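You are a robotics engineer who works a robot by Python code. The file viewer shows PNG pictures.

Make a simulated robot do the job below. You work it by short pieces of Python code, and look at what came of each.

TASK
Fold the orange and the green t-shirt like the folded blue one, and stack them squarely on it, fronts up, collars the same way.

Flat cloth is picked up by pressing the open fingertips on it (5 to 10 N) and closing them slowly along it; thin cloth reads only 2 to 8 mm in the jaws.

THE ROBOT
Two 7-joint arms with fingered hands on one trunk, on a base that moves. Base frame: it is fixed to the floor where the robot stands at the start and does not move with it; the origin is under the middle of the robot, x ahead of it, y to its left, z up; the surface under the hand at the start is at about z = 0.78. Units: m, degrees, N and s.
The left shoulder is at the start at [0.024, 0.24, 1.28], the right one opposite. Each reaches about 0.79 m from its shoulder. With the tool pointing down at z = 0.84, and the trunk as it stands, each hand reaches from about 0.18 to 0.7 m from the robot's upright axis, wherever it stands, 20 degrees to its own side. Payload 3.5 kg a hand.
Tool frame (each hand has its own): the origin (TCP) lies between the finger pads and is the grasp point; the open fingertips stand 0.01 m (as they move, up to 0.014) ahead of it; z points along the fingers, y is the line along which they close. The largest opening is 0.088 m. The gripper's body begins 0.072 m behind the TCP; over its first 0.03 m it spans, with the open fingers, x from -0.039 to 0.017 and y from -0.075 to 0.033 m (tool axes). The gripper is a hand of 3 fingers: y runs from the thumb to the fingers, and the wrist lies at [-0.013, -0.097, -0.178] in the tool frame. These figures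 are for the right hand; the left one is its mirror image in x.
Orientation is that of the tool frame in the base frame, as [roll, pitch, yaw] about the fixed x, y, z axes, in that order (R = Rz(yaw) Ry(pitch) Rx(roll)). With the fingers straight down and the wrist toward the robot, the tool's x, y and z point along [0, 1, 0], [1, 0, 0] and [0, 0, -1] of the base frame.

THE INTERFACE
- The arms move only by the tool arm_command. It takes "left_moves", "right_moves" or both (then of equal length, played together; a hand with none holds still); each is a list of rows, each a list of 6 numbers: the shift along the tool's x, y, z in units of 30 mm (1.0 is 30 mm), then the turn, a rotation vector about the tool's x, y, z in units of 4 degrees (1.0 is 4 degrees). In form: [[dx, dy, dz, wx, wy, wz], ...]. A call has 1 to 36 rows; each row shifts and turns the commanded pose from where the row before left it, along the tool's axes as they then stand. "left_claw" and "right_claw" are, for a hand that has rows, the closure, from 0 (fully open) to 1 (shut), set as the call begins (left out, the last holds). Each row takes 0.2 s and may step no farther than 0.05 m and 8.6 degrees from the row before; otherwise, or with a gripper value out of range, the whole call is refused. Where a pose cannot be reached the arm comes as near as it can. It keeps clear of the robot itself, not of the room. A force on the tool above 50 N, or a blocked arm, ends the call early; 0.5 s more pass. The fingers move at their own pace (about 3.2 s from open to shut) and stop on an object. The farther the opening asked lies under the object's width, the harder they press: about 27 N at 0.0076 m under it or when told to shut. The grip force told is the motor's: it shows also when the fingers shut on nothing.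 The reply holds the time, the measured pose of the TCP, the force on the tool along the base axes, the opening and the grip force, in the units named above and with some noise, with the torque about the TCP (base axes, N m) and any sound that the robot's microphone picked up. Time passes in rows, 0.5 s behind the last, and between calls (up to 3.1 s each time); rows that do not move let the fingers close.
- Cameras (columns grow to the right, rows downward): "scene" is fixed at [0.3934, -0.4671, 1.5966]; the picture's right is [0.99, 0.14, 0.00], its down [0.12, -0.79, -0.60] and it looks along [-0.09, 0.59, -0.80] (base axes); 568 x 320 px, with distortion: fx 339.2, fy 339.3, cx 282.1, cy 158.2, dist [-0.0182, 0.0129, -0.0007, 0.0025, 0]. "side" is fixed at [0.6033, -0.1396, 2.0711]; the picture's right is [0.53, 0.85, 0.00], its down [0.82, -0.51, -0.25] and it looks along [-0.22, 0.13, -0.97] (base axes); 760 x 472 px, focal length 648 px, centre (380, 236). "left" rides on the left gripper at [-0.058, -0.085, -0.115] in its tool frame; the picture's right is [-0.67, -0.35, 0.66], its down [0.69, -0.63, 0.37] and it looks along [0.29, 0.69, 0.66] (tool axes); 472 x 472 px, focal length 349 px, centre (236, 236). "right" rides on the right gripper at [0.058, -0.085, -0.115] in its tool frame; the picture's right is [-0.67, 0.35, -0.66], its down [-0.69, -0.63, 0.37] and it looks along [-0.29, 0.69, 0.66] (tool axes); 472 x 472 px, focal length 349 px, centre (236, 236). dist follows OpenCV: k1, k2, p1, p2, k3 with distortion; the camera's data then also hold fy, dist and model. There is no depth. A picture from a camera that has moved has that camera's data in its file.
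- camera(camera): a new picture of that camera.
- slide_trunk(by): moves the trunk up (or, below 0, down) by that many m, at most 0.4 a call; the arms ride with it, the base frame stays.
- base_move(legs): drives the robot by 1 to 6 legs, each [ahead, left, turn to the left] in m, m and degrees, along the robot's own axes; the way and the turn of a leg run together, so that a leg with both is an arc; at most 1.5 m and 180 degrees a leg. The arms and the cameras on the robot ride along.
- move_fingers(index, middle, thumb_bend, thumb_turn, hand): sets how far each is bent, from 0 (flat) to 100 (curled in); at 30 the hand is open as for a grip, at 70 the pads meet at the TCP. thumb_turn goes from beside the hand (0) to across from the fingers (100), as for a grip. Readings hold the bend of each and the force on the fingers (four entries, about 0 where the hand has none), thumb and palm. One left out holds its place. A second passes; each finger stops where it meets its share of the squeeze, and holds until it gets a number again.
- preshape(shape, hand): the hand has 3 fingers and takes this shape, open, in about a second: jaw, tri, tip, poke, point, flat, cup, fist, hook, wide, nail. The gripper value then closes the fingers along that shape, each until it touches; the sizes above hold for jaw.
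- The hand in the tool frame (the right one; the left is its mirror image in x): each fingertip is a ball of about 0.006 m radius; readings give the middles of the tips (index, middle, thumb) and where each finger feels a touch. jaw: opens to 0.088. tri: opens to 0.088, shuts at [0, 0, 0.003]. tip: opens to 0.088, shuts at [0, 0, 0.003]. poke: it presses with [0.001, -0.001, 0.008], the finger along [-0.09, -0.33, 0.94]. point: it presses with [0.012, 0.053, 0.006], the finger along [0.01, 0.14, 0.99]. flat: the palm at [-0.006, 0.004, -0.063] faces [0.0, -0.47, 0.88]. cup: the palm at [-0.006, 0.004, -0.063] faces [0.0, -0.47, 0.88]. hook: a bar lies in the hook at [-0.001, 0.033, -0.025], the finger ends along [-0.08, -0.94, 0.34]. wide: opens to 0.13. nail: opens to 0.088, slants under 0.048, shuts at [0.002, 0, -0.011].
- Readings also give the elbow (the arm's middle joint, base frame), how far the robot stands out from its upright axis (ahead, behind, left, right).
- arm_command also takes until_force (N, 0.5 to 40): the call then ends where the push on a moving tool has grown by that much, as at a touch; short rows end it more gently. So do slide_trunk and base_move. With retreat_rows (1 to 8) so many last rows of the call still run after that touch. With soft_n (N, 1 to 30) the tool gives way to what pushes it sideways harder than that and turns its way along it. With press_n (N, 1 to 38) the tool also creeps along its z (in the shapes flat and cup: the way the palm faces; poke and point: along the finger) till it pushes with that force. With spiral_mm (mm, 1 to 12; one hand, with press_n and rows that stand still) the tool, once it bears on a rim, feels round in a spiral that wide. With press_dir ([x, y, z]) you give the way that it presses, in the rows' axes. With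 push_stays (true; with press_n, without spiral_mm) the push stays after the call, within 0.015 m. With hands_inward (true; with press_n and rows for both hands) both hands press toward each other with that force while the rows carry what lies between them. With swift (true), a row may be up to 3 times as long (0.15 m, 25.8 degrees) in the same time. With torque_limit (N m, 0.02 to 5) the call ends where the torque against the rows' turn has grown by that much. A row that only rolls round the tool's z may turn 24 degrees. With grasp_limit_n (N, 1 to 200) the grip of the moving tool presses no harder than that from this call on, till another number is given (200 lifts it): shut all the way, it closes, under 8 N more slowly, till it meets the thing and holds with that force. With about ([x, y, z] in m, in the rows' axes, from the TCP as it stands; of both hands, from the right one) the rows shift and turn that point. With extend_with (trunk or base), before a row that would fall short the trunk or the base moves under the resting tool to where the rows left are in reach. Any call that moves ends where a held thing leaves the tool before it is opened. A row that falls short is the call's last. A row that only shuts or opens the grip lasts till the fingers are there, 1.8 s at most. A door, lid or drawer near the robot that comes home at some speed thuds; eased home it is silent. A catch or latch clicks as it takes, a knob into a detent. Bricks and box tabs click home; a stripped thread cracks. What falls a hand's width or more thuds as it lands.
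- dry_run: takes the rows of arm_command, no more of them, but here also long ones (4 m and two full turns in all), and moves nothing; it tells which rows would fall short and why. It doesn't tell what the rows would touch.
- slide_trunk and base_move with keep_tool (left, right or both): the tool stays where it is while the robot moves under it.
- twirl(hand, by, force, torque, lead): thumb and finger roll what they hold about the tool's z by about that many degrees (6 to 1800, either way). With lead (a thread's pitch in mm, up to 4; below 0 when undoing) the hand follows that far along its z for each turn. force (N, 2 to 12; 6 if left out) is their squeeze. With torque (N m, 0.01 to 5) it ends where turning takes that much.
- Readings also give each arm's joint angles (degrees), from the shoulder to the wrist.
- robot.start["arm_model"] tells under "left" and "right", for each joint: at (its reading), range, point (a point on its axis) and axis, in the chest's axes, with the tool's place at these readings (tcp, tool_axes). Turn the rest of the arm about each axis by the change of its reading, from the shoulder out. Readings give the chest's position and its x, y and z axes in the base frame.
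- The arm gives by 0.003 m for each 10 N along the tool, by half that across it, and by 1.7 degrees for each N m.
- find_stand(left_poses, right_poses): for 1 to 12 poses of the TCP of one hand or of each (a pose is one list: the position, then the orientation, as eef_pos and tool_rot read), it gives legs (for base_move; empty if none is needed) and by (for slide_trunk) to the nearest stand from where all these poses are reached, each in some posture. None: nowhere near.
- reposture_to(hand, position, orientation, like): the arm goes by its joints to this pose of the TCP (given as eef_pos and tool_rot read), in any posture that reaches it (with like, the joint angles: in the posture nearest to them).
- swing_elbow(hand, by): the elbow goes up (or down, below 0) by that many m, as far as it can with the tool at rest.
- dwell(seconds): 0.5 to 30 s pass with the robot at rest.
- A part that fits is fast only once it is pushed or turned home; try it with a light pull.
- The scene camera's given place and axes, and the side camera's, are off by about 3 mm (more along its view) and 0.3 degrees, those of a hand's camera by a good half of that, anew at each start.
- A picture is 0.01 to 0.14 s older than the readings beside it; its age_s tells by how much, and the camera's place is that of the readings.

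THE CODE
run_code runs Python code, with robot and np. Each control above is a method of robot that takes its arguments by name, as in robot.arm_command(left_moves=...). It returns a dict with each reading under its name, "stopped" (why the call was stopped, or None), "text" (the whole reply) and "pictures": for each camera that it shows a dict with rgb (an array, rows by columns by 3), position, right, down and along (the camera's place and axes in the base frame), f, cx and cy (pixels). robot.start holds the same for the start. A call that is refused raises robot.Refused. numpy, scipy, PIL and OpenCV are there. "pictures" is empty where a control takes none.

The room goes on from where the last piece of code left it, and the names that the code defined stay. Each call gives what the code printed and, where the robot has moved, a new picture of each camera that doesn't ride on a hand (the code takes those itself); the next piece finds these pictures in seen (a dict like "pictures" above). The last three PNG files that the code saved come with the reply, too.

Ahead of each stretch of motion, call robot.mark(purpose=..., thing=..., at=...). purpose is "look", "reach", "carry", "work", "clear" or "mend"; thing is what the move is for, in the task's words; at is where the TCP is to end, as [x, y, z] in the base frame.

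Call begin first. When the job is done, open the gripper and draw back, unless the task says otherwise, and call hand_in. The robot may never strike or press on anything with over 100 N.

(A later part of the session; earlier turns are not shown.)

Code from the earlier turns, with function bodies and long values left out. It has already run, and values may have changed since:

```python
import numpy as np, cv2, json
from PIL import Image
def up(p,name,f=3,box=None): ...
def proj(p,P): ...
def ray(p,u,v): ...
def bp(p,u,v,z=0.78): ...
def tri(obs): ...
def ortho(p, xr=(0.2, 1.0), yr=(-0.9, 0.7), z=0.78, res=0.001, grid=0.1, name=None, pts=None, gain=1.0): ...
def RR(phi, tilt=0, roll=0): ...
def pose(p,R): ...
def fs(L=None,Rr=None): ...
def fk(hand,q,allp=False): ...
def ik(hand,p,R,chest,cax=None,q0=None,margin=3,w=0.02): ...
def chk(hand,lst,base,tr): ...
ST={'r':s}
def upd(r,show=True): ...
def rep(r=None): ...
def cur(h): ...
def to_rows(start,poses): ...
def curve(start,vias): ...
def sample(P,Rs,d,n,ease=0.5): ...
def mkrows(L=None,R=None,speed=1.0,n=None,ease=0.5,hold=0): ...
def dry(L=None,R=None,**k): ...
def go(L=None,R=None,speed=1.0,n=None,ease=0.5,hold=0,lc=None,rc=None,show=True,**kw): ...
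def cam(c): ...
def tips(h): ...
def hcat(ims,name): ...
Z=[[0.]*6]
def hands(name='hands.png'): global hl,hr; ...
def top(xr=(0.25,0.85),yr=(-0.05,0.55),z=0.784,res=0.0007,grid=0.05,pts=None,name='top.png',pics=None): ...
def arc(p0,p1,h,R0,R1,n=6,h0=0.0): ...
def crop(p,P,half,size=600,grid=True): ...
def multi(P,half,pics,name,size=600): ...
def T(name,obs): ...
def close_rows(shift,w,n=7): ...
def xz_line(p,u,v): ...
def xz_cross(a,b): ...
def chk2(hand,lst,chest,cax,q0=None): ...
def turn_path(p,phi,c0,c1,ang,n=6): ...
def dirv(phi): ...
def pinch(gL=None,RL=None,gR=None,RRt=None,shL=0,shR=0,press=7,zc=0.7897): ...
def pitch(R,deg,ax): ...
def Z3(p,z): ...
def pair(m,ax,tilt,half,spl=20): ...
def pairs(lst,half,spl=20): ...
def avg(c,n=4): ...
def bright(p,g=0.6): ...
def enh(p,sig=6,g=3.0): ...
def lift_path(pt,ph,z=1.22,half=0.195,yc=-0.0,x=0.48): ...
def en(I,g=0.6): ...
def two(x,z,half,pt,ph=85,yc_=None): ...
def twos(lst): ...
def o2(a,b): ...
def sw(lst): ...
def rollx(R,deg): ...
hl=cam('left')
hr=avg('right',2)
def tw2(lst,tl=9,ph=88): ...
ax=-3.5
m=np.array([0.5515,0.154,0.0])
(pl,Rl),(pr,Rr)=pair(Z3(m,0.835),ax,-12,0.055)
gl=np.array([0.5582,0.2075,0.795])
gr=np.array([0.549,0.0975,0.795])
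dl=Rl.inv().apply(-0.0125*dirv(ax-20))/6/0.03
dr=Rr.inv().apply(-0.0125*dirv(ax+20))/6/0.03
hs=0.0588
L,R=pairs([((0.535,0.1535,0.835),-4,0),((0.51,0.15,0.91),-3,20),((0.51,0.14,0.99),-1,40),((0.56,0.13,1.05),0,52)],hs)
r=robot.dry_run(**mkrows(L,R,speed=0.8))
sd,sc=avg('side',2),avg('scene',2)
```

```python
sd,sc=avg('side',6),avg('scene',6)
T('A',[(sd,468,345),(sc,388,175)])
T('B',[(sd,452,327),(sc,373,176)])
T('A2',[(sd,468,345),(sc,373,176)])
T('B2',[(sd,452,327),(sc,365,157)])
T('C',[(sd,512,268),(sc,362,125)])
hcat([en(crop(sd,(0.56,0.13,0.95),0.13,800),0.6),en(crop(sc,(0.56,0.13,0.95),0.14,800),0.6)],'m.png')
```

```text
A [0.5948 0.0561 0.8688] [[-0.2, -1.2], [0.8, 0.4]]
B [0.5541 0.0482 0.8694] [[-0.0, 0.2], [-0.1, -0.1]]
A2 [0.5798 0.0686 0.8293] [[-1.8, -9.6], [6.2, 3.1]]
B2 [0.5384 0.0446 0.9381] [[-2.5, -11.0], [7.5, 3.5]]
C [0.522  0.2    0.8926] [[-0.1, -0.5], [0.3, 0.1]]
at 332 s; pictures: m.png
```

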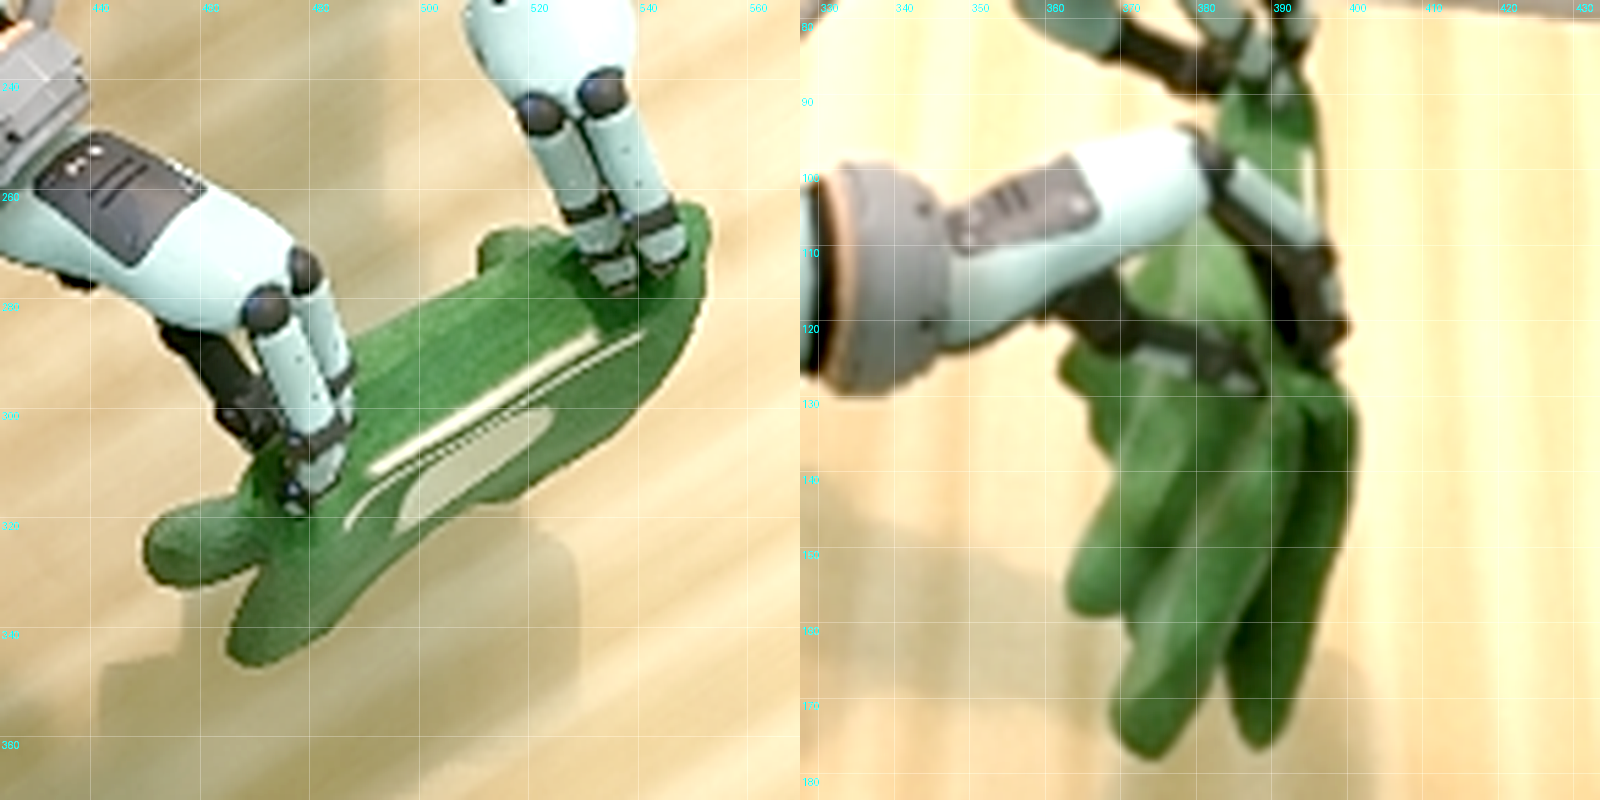

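```python
upd(robot.base_move(legs=[[0,-0.298,0]]))
print(ST['r']['left_fingertips'],ST['r']['right_fingertips'])
ym=-0.2215
L,R=pairs([((0.68,-0.20,1.072),0,54),((0.79,ym,1.072),0,55),((0.835,ym,1.055),0,55)],hs)
r=dry(L,R)
lay=[((0.838,ym,1.022),0,55),((0.812,ym,1.002),0,55),((0.772,ym,0.973),0,53),((0.73,ym,0.930),0,46),((0.692,ym,0.893),0,36),((0.668,ym,0.873),0,26),((0.660,ym,0.865),0,20)]
L2,R2=pairs(lay,hs); r=dry(L+L2,R+R2,speed=1.2)
```

```text
t 334.9 stopped None base [0.0517, -0.1681, 0.1] chest [0.0567, -0.1697, 1.1776]
  left [0.5624, -0.1111, 1.0488] [130.0, -15.8, 77.5] F [-1.8, -2.2, -0.5] w 0.0 gf 27.1 elb [0.252, 0.134, 0.92] q [31, 18, -34, 128, 0, -77, 47]
  right [0.5625, -0.2277, 1.049] [130.2, 15.8, 102.4] F [0.4, 1.6, 1.1] w 0.0 gf 27.2 elb [0.296, -0.519, 0.9681] q [40, 31, -44, 129, 4, -86, 67]
[[-0.0059, 0.0052, 0.0039], [0.0091, 0.0044, 0.0046], [-0.0025, -0.0087, 0.0032]] [[0.0062, 0.0052, 0.0026], [-0.0099, 0.0051, 0.0051], [-0.0004, -0.0102, 0.0025]]
DRY every row is in reach
left fingertips at the last pose, as now bent (base frame): [[0.839, -0.168, 1.055], [0.842, -0.154, 1.058], [0.831, -0.16, 1.046]]
right fingertips at the last pose, as now bent (base frame): [[0.838, -0.272, 1.056], [0.843, -0.286, 1.059], [0.831, -0.282, 1.046]]
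DRY every row is in reach
left fingertips at the last pose, as now bent (base frame): [[0.663, -0.169, 0.862], [0.668, -0.155, 0.863], [0.652, -0.161, 0.859]]
right fingertips at the last pose, as now bent (base frame): [[0.663, -0.273, 0.863], [0.669, -0.287, 0.863], [0.652, -0.283, 0.859]]
at 335 s; pictures: scene, side
```

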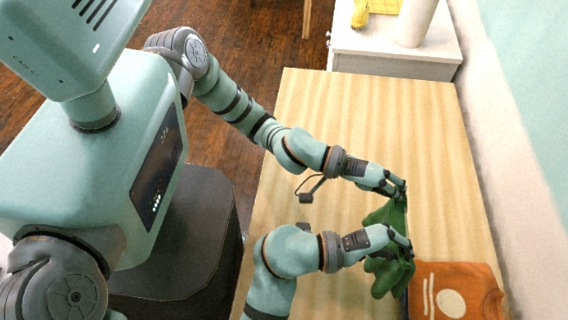

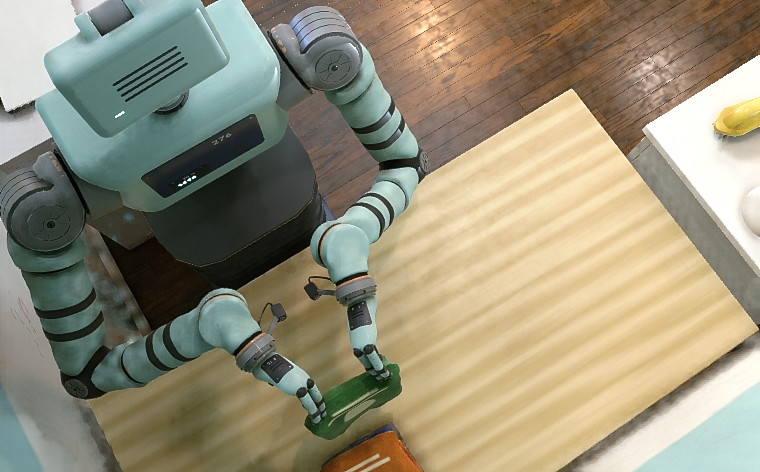

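```python
robot.mark(purpose='carry',thing='green t-shirt',at=[0.66,ym+hs,0.865])
go(L,R,speed=0.8)
sd,sc=avg('side',3),avg('scene',3)
hcat([en(crop(sc,(0.80,-0.22,0.93),0.17,900),0.7)],'m.png')
hands()
```

```text
t 337.7 stopped None base [0.0517, -0.1679, 0.1] chest [0.0586, -0.1688, 1.1778]
  left [0.8354, -0.1626, 1.0545] [126.5, -16.0, 78.3] F [-1.4, -1.7, 0.4] w 0.0 gf 27.0 elb [0.389, 0.029, 1.069] q [71, 8, -30, 46, -26, -27, 61]
  right [0.8353, -0.2787, 1.0554] [127.0, 16.1, 102.1] F [-0.8, 1.6, 1.2] w 0.0 gf 27.5 elb [0.388, -0.469, 1.074] q [67, 28, -43, 61, -11, -28, 65]
at 339 s; pictures: scene, side, m.png, hands.png
```

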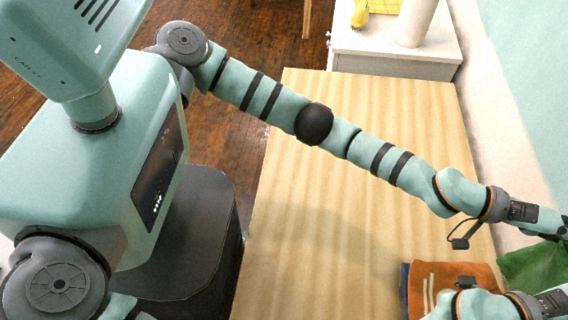

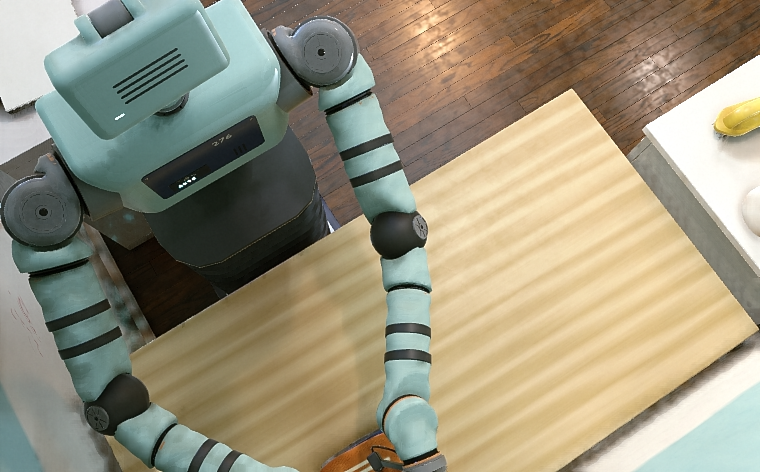

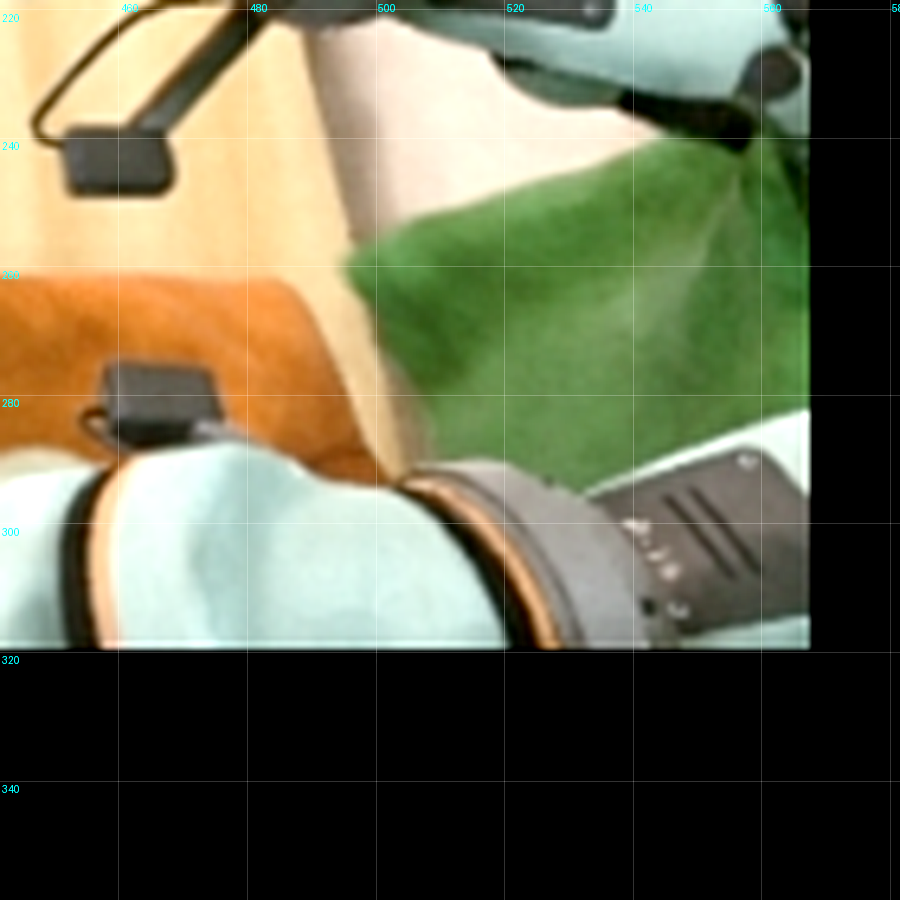

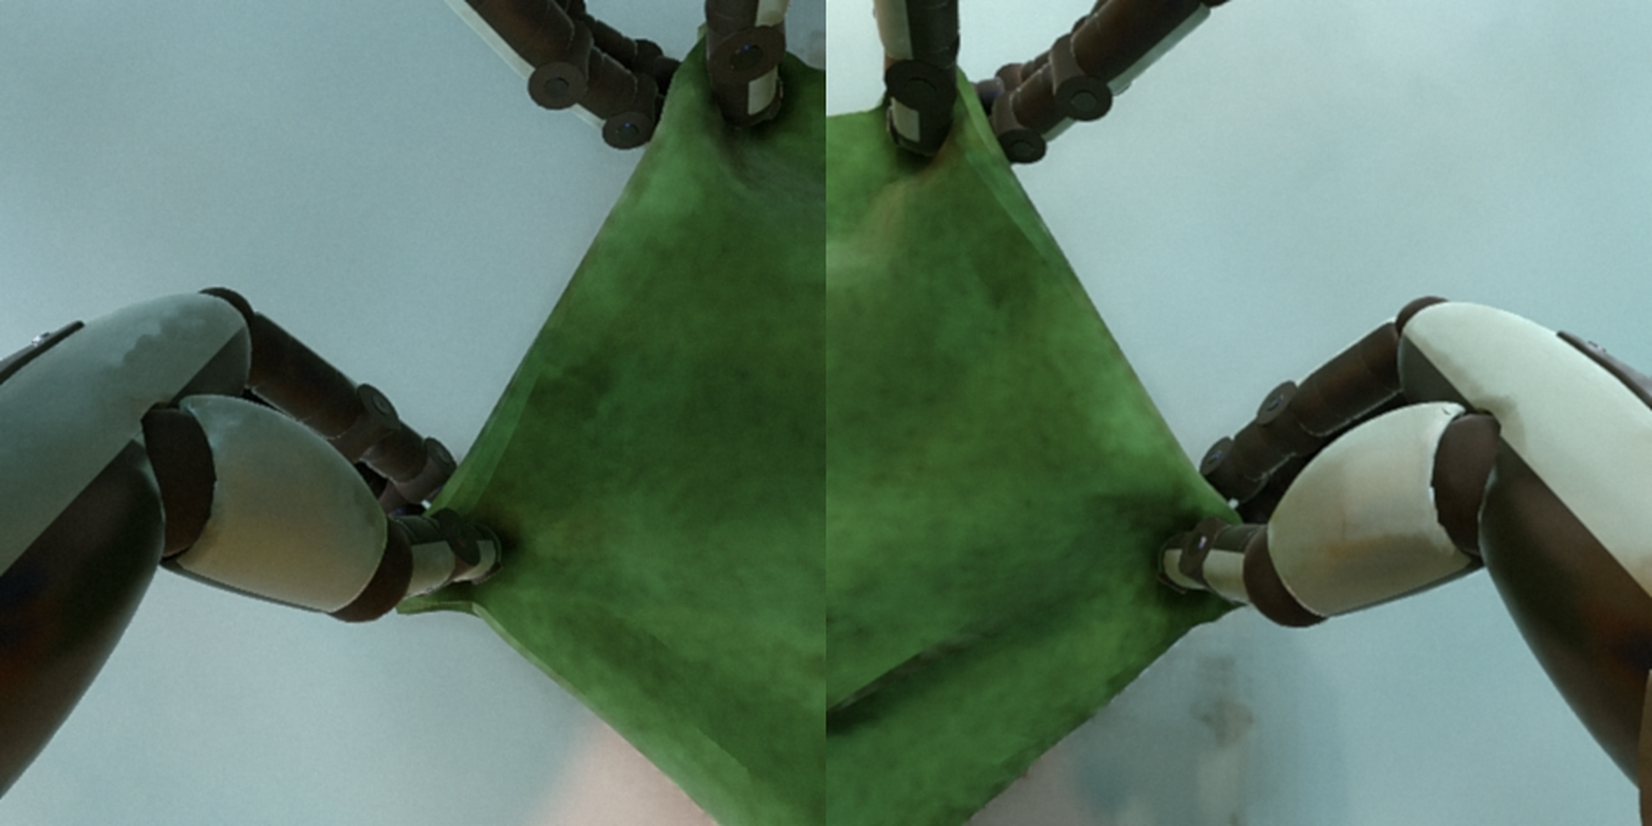

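```python
lay=[((0.846,ym,1.028),0,55),((0.843,ym,1.003),0,55),((0.812,ym,0.993),0,55),((0.772,ym,0.968),0,53),((0.73,ym,0.928),0,46),((0.692,ym,0.893),0,36),((0.670,ym,0.874),0,27),((0.662,ym,0.866),0,21)]
L2,R2=pairs(lay,hs)
r=robot.dry_run(**mkrows(L2,R2,speed=0.6)); print(r['text']); assert 'short' not in r['text']
go(L2,R2,speed=0.6)
hands()
sd,sc=avg('side',2),avg('scene',2)
hcat([en(crop(sc,(0.74,-0.2,0.86),0.15,800),0.8),en(crop(sd,(0.66,-0.2,0.86),0.12,800),0.8)],'m.png')
```

```text
every row is in reach
left fingertips at the last pose, as now bent (base frame): [[0.665, -0.169, 0.865], [0.669, -0.154, 0.865], [0.654, -0.16, 0.861]]
right fingertips at the last pose, as now bent (base frame): [[0.666, -0.274, 0.863], [0.671, -0.288, 0.863], [0.654, -0.284, 0.859]]
t 342.8 stopped None base [0.0517, -0.1679, 0.1] chest [0.0578, -0.1689, 1.1772]
  left [0.6619, -0.1619, 0.8672] [159.9, -7.2, 71.3] F [-2.4, -2.3, 0.9] w 0.0 gf 26.6 elb [0.316, 0.088, 0.96] q [46, 12, -38, 82, 18, -67, 52]
  right [0.6632, -0.2806, 0.8651] [159.7, 7.2, 108.1] F [0.2, 3.5, 2.2] w 0.0 gf 26.9 elb [0.318, -0.534, 1.0] q [47, 36, -47, 92, 27, -60, 60]
at 345 s; pictures: scene, side, hands.png, m.png
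```

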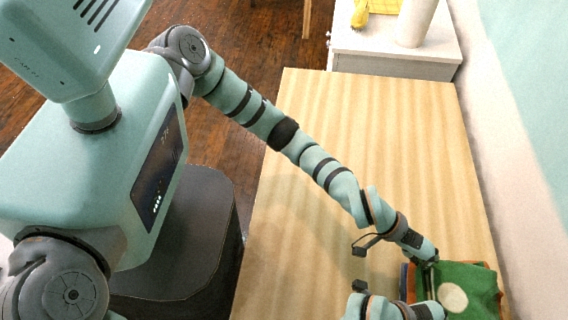

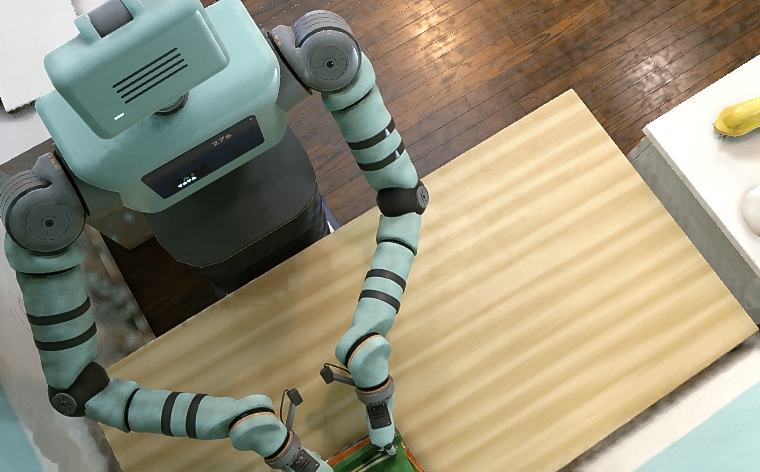

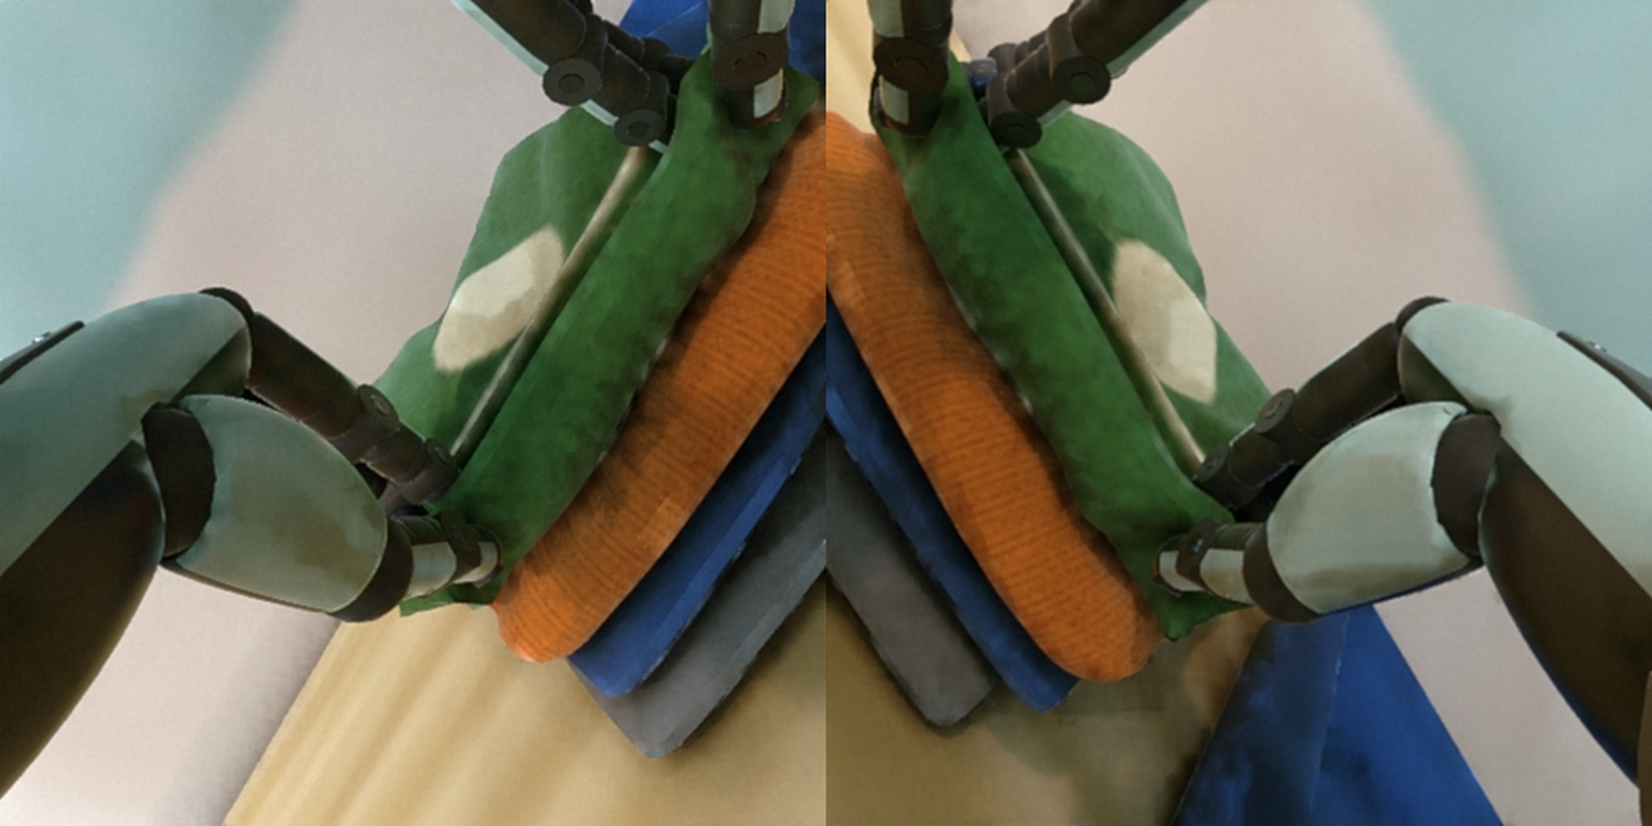

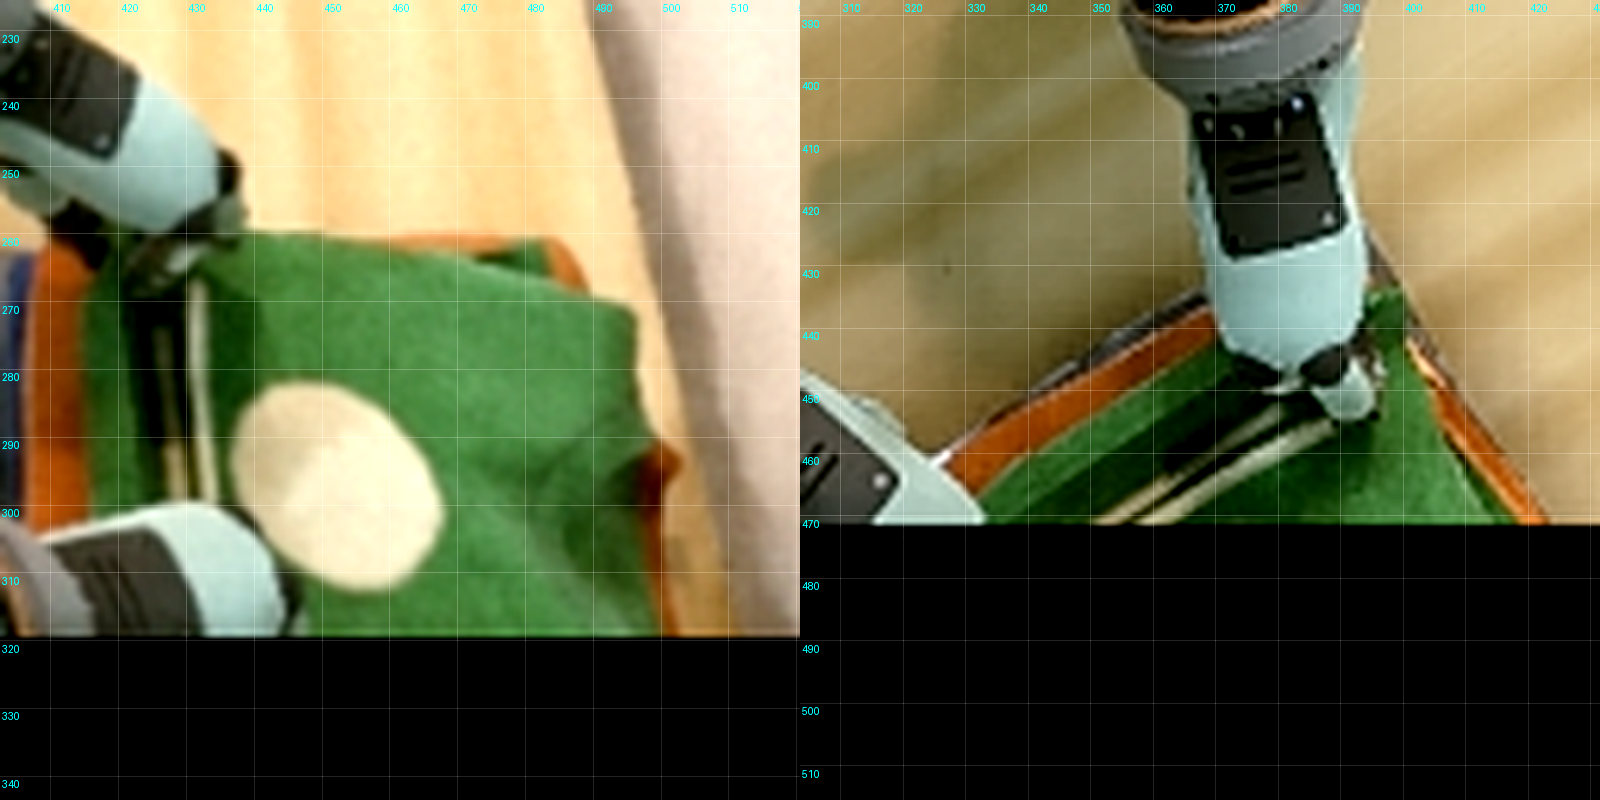

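```python
print([bp(sc,496,271,z).round(3) for z in (0.855,0.87)],bp(sc,484,261,0.84).round(3))
robot.mark(purpose='work',thing='green t-shirt (lay folded edge down)',at=[0.622,ym+hs,0.868])
r=upd(robot.arm_command(left_moves=Z*3,right_moves=Z*3,left_claw=0.72,right_claw=0.72),False)
print(r['left_fingertips'],r['right_fingertips'],r['stopped'])
L,R=pairs([((0.645,ym,0.869),0,16),((0.618,ym,0.869),0,10),((0.605,ym,0.885),0,8)],hs)
go(L,R,n=6)
hands()
sd,sc=avg('side',2),avg('scene',2)
hcat([en(crop(sc,(0.74,-0.2,0.86),0.15,800),0.8),en(crop(sd,(0.66,-0.2,0.86),0.12,800),0.8)],'m.png')
```

```text
[array([ 0.821, -0.156,  0.855]), array([ 0.812, -0.163,  0.87 ])] [ 0.808 -0.13   0.84 ]
[[-0.0052, 0.0181, 0.0022], [0.0096, 0.0183, 0.0032], [-0.0001, -0.0195, 0.0023]] [[0.0052, 0.0173, 0.0026], [-0.0089, 0.017, 0.0026], [-0.0001, -0.0195, 0.002]] None
t 348.7 stopped None base [0.0517, -0.1679, 0.1] chest [0.0572, -0.1689, 1.1776]
  left [0.6046, -0.1626, 0.8851] [172.7, -2.7, 70.3] F [-1.1, 0.0, -1.3] w 0.0263 gf 0.0 elb [0.316, 0.091, 0.96] q [46, 13, -35, 93, 38, -91, 57]
  right [0.6046, -0.281, 0.8847] [172.4, 2.7, 109.9] F [-0.4, -0.3, 1.0] w 0.0263 gf 0.1 elb [0.319, -0.554, 1.018] q [48, 41, -46, 103, 50, -78, 63]
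at 349 s; pictures: scene, side, hands.png, m.png
```

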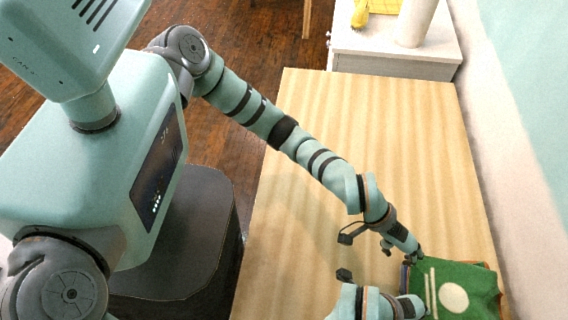

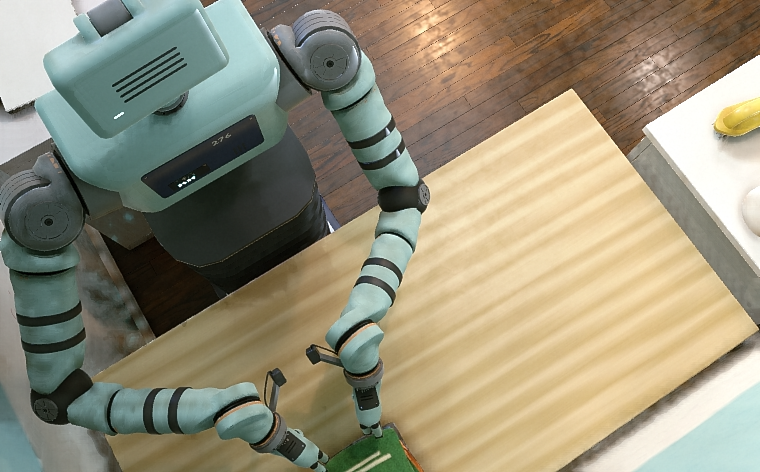

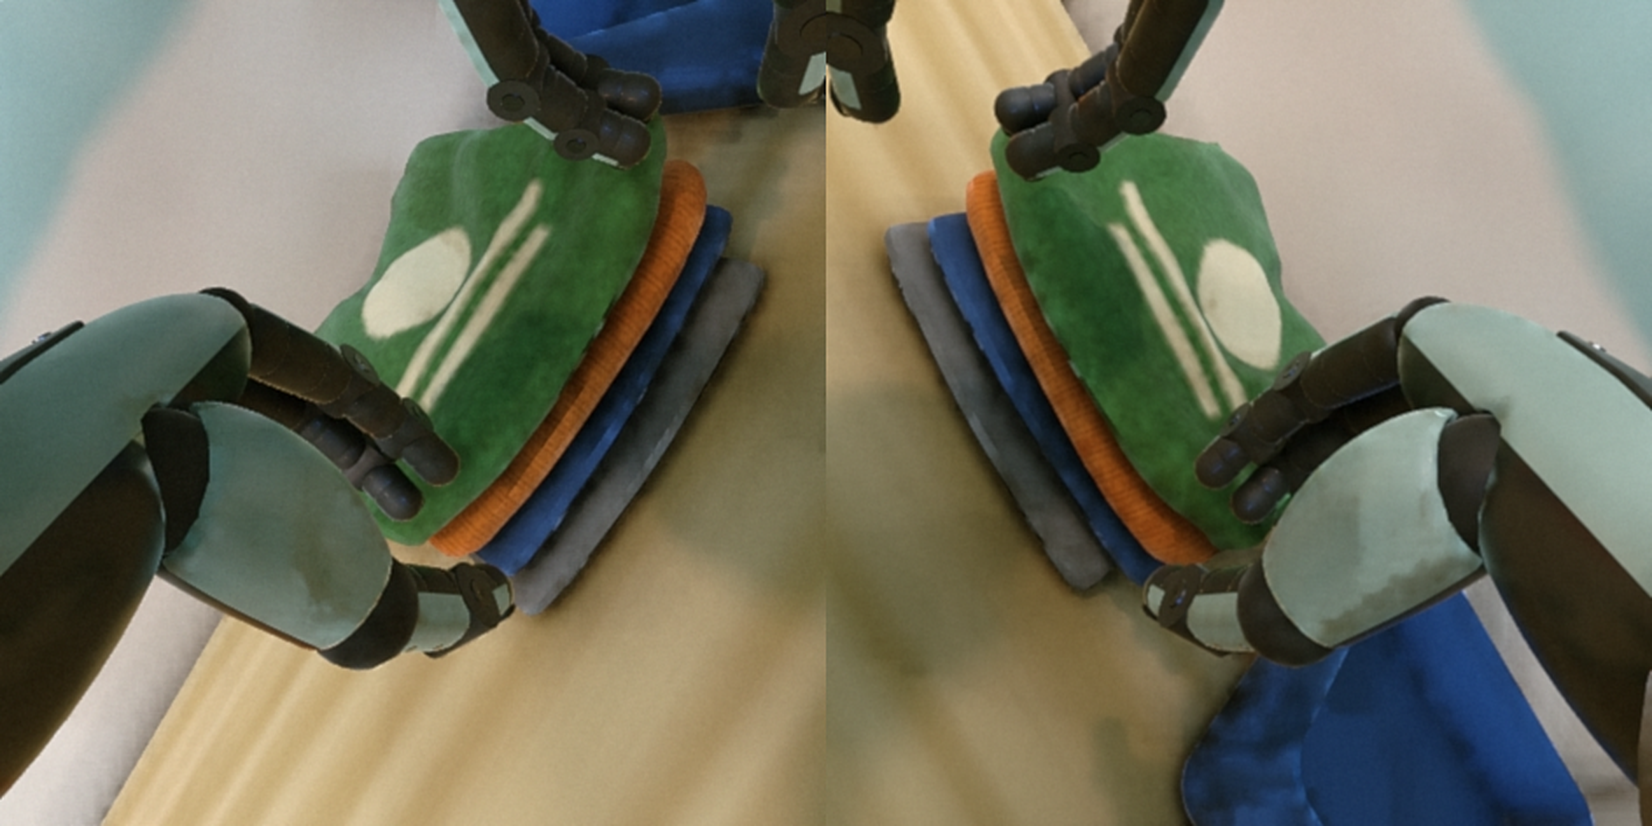

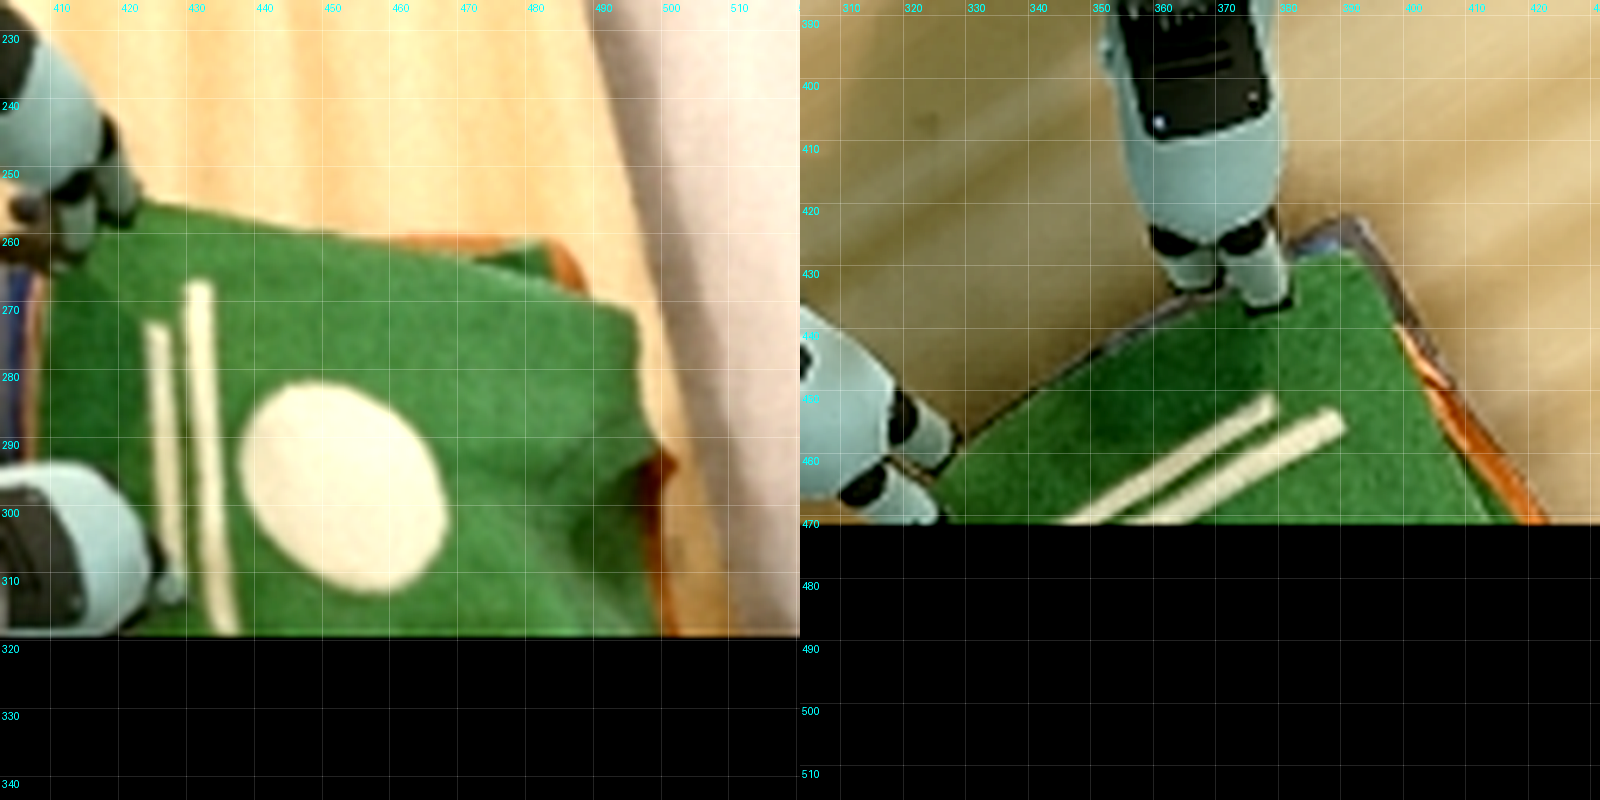

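```python
L=[(np.array([0.607,-0.155,0.925]),pitch(RR(-20),6,0)),(np.array([0.635,-0.13,0.985]),pitch(RR(-20),2,0))]
R=[(np.array([0.607,-0.283,0.925]),pitch(RR(20),6,0)),(np.array([0.635,-0.29,0.985]),pitch(RR(20),2,0))]
r0=ST['r']; chk2('right',R,r0['chest position'],np.array(r0['chest axes']).T,r0['right_joint angles'])
r=robot.dry_run(**mkrows(L,R)); print(r['text']); assert 'short' not in r['text']
robot.mark(purpose='clear',thing='green t-shirt',at=[0.635,-0.13,0.985])
go(L,R,lc=0.3,rc=0.3)
hl,hr=avg('left',3),avg('right',3)
Image.fromarray(np.hstack([hl['rgb'],hr['rgb']])).resize((1652,826),Image.LANCZOS).save('hands.png')
hcat([en(ortho(p,(0.58,0.90),(-0.38,-0.06),0.865,0.0004,0.02),0.8) for p in (hl,hr)],'top.png')
```

```text
right [ 0.607 -0.283  0.925] err 0.0 mm 0.0 deg [ 53.  42. -44. 104.  59. -84.  64.] [ 0.34 -0.56  1.04]
right [ 0.635 -0.29   0.985] err 0.0 mm 0.0 deg [ 62.  43. -42.  97.  74. -90.  61.] [ 0.36 -0.55  1.08]
every row is in reach
left fingertips at the last pose, as now bent (base frame): [[0.65, -0.14, 0.983], [0.655, -0.127, 0.983], [0.617, -0.123, 0.983]]
right fingertips at the last pose, as now bent (base frame): [[0.65, -0.278, 0.982], [0.655, -0.291, 0.983], [0.617, -0.295, 0.982]]
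t 350.6 stopped None base [0.0517, -0.1679, 0.1] chest [0.0579, -0.1688, 1.1776]
  left [0.6352, -0.1289, 0.9846] [178.0, -0.5, 70.0] F [-0.7, -2.1, -0.8] w 0.0614 gf 0.1 elb [0.359, 0.083, 1.01] q [57, 14, -22, 90, 58, -110, 57]
  right [0.6361, -0.2891, 0.9846] [178.3, 0.7, 110.2] F [-1.3, 0.3, 1.0] w 0.0611 gf 0.1 elb [0.362, -0.545, 1.083] q [62, 43, -41, 97, 74, -91, 61]
at 351 s; pictures: scene, side, hands.png, top.png
```

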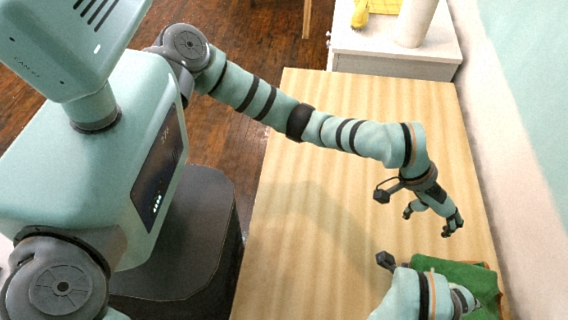

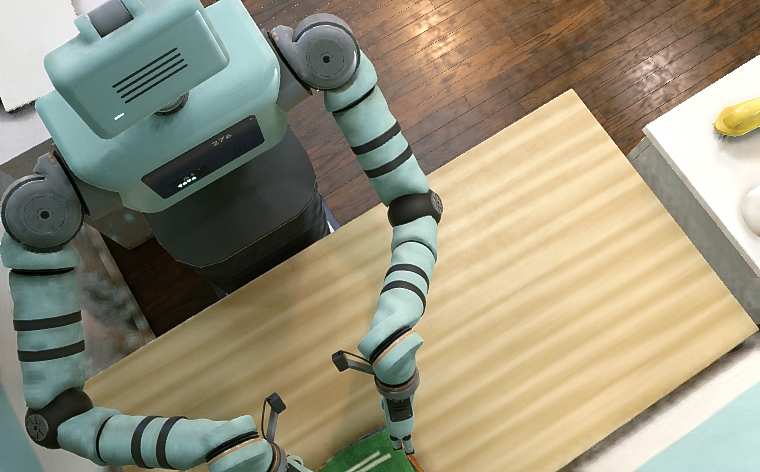

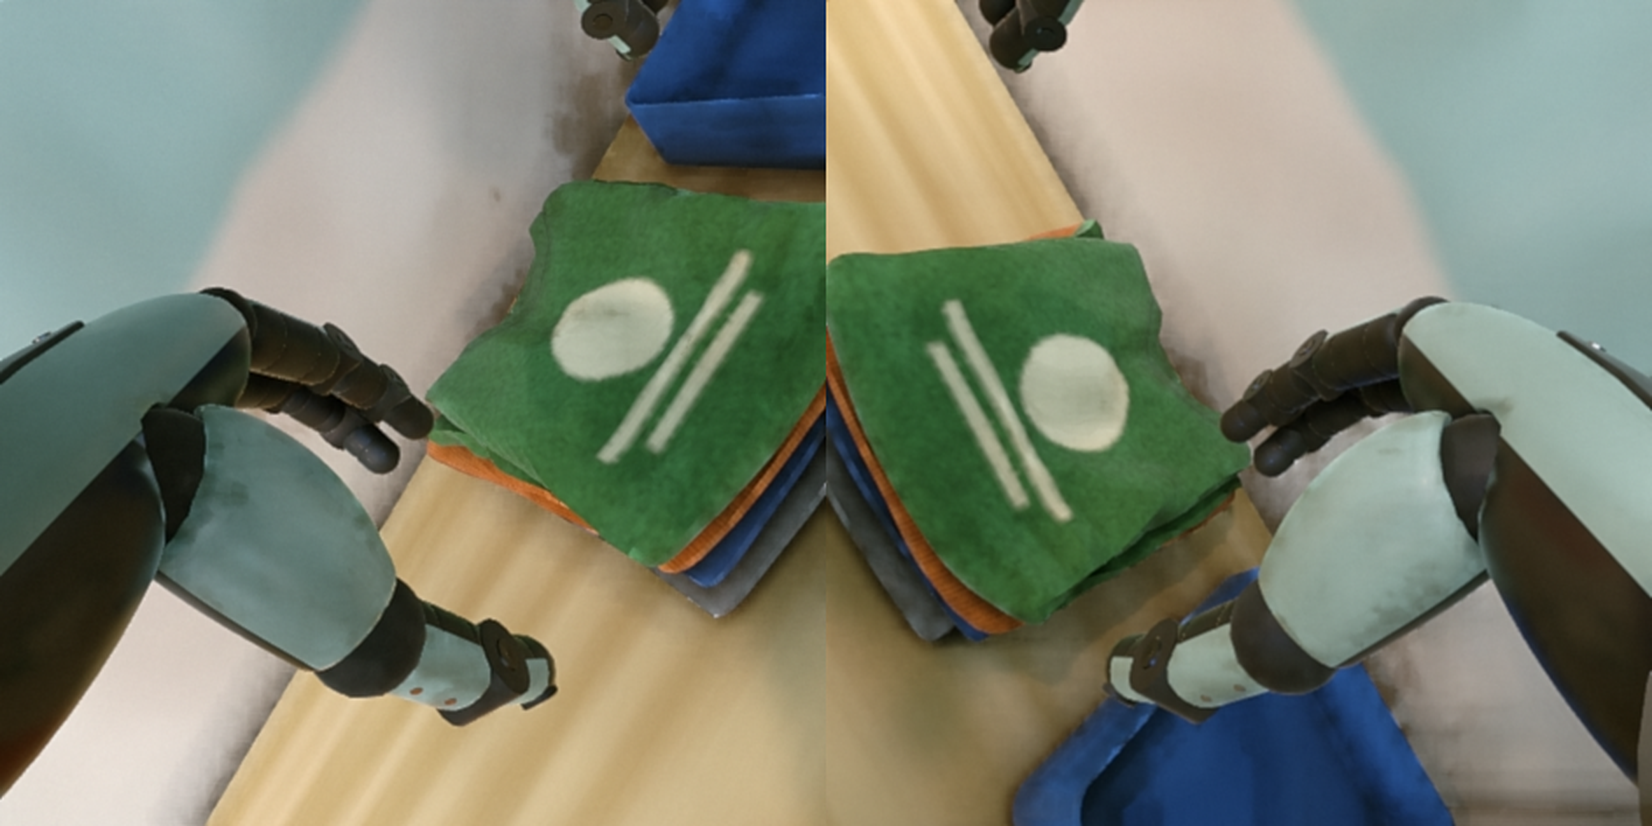

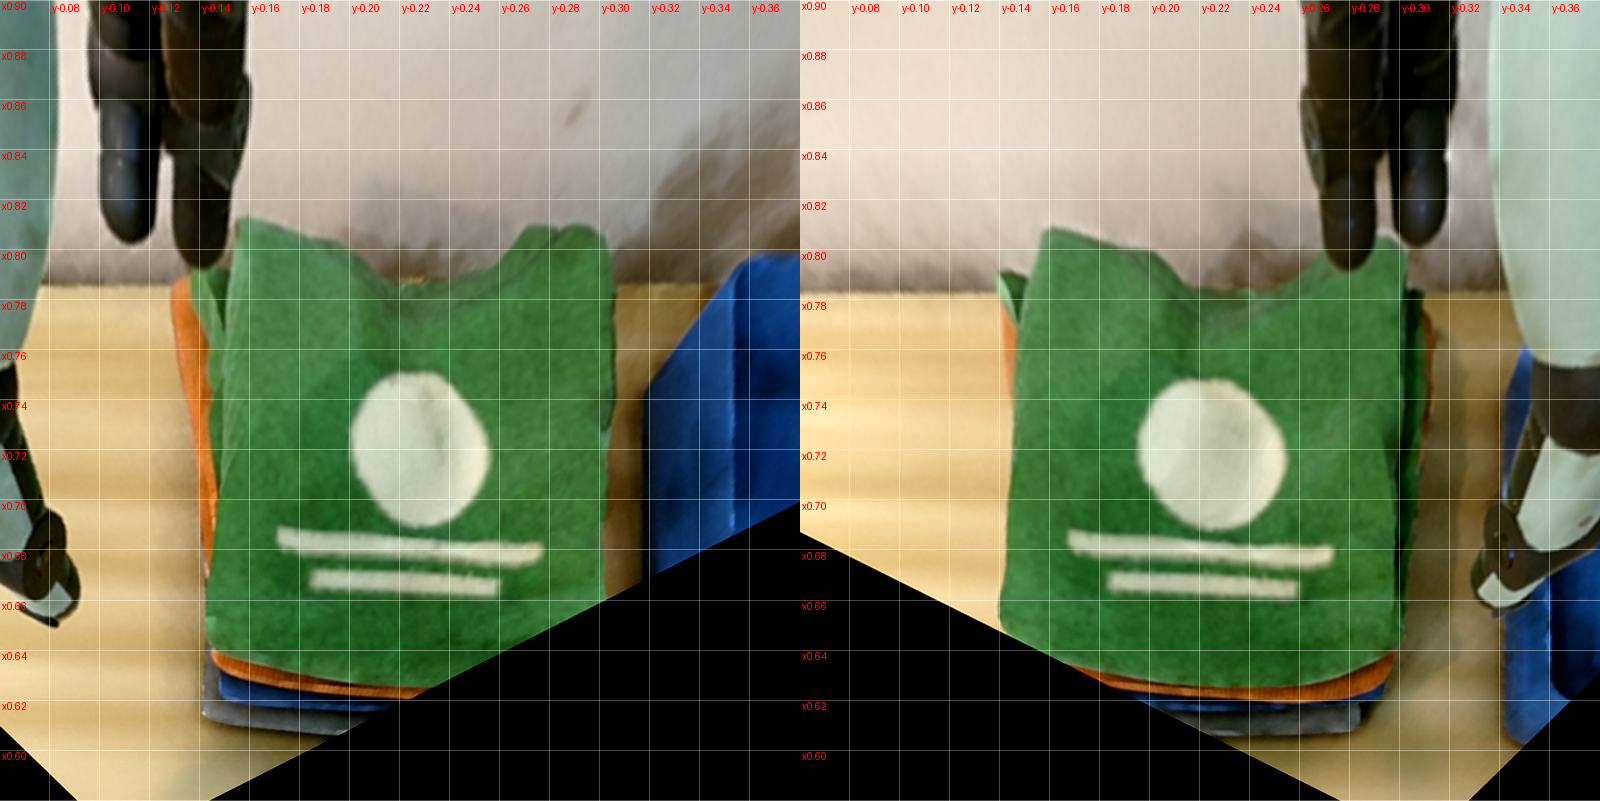

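```python
T('bar1 L',o2((608,461),(951,301)))
T('bar1 R',o2((744,252),(1063,519)))
T('bar2 L',o2((654,450),(934,343)))
T('bar2 R',o2((754,293),(1021,506)))
T('circle c',o2((612,330),(1074,392)))
T('shoulder L',o2((428,396),(1133,246)))
T('shoulder R',o2((560,187),(1250,452)))
T('collar tip R',o2((530,230),(1220,415)))
T('hem corner L',o2((430,440),(1090,222)))
sc=avg('scene',4); sd=avg('side',4)
hcat([en(crop(hl,(0.78,-0.22,0.86),0.10,820),0.7),en(crop(hr,(0.78,-0.22,0.86),0.10,820),0.7)],'m.png')
hcat([en(crop(sc,(0.74,-0.2,0.86),0.15,800),0.8)],'s.png')
```

```text
bar1 L [ 0.6787 -0.171   0.8727] [[-1.0, -0.6], [-1.1, 0.5]]
bar1 R [ 0.6736 -0.2721  0.872 ] [[1.4, 0.6], [1.2, -0.8]]
bar2 L [ 0.6665 -0.184   0.8666] [[-0.4, -0.2], [-0.5, 0.2]]
bar2 R [ 0.6644 -0.2588  0.8653] [[1.3, 0.5], [1.1, -0.7]]
circle c [ 0.7123 -0.2253  0.8709] [[0.7, 0.3], [0.5, -0.3]]
shoulder L [ 0.8144 -0.1565  0.8602] [[0.5, 0.3], [0.4, -0.3]]
shoulder R [ 0.7995 -0.2968  0.8691] [[-0.0, 0.0], [-0.1, 0.0]]
collar tip R [ 0.8034 -0.2695  0.8644] [[2.8, 1.4], [2.4, -1.7]]
hem corner L [ 0.7979 -0.1349  0.8553] [[0.6, 0.3], [0.5, -0.3]]
at 351 s; pictures: m.png, s.png
```

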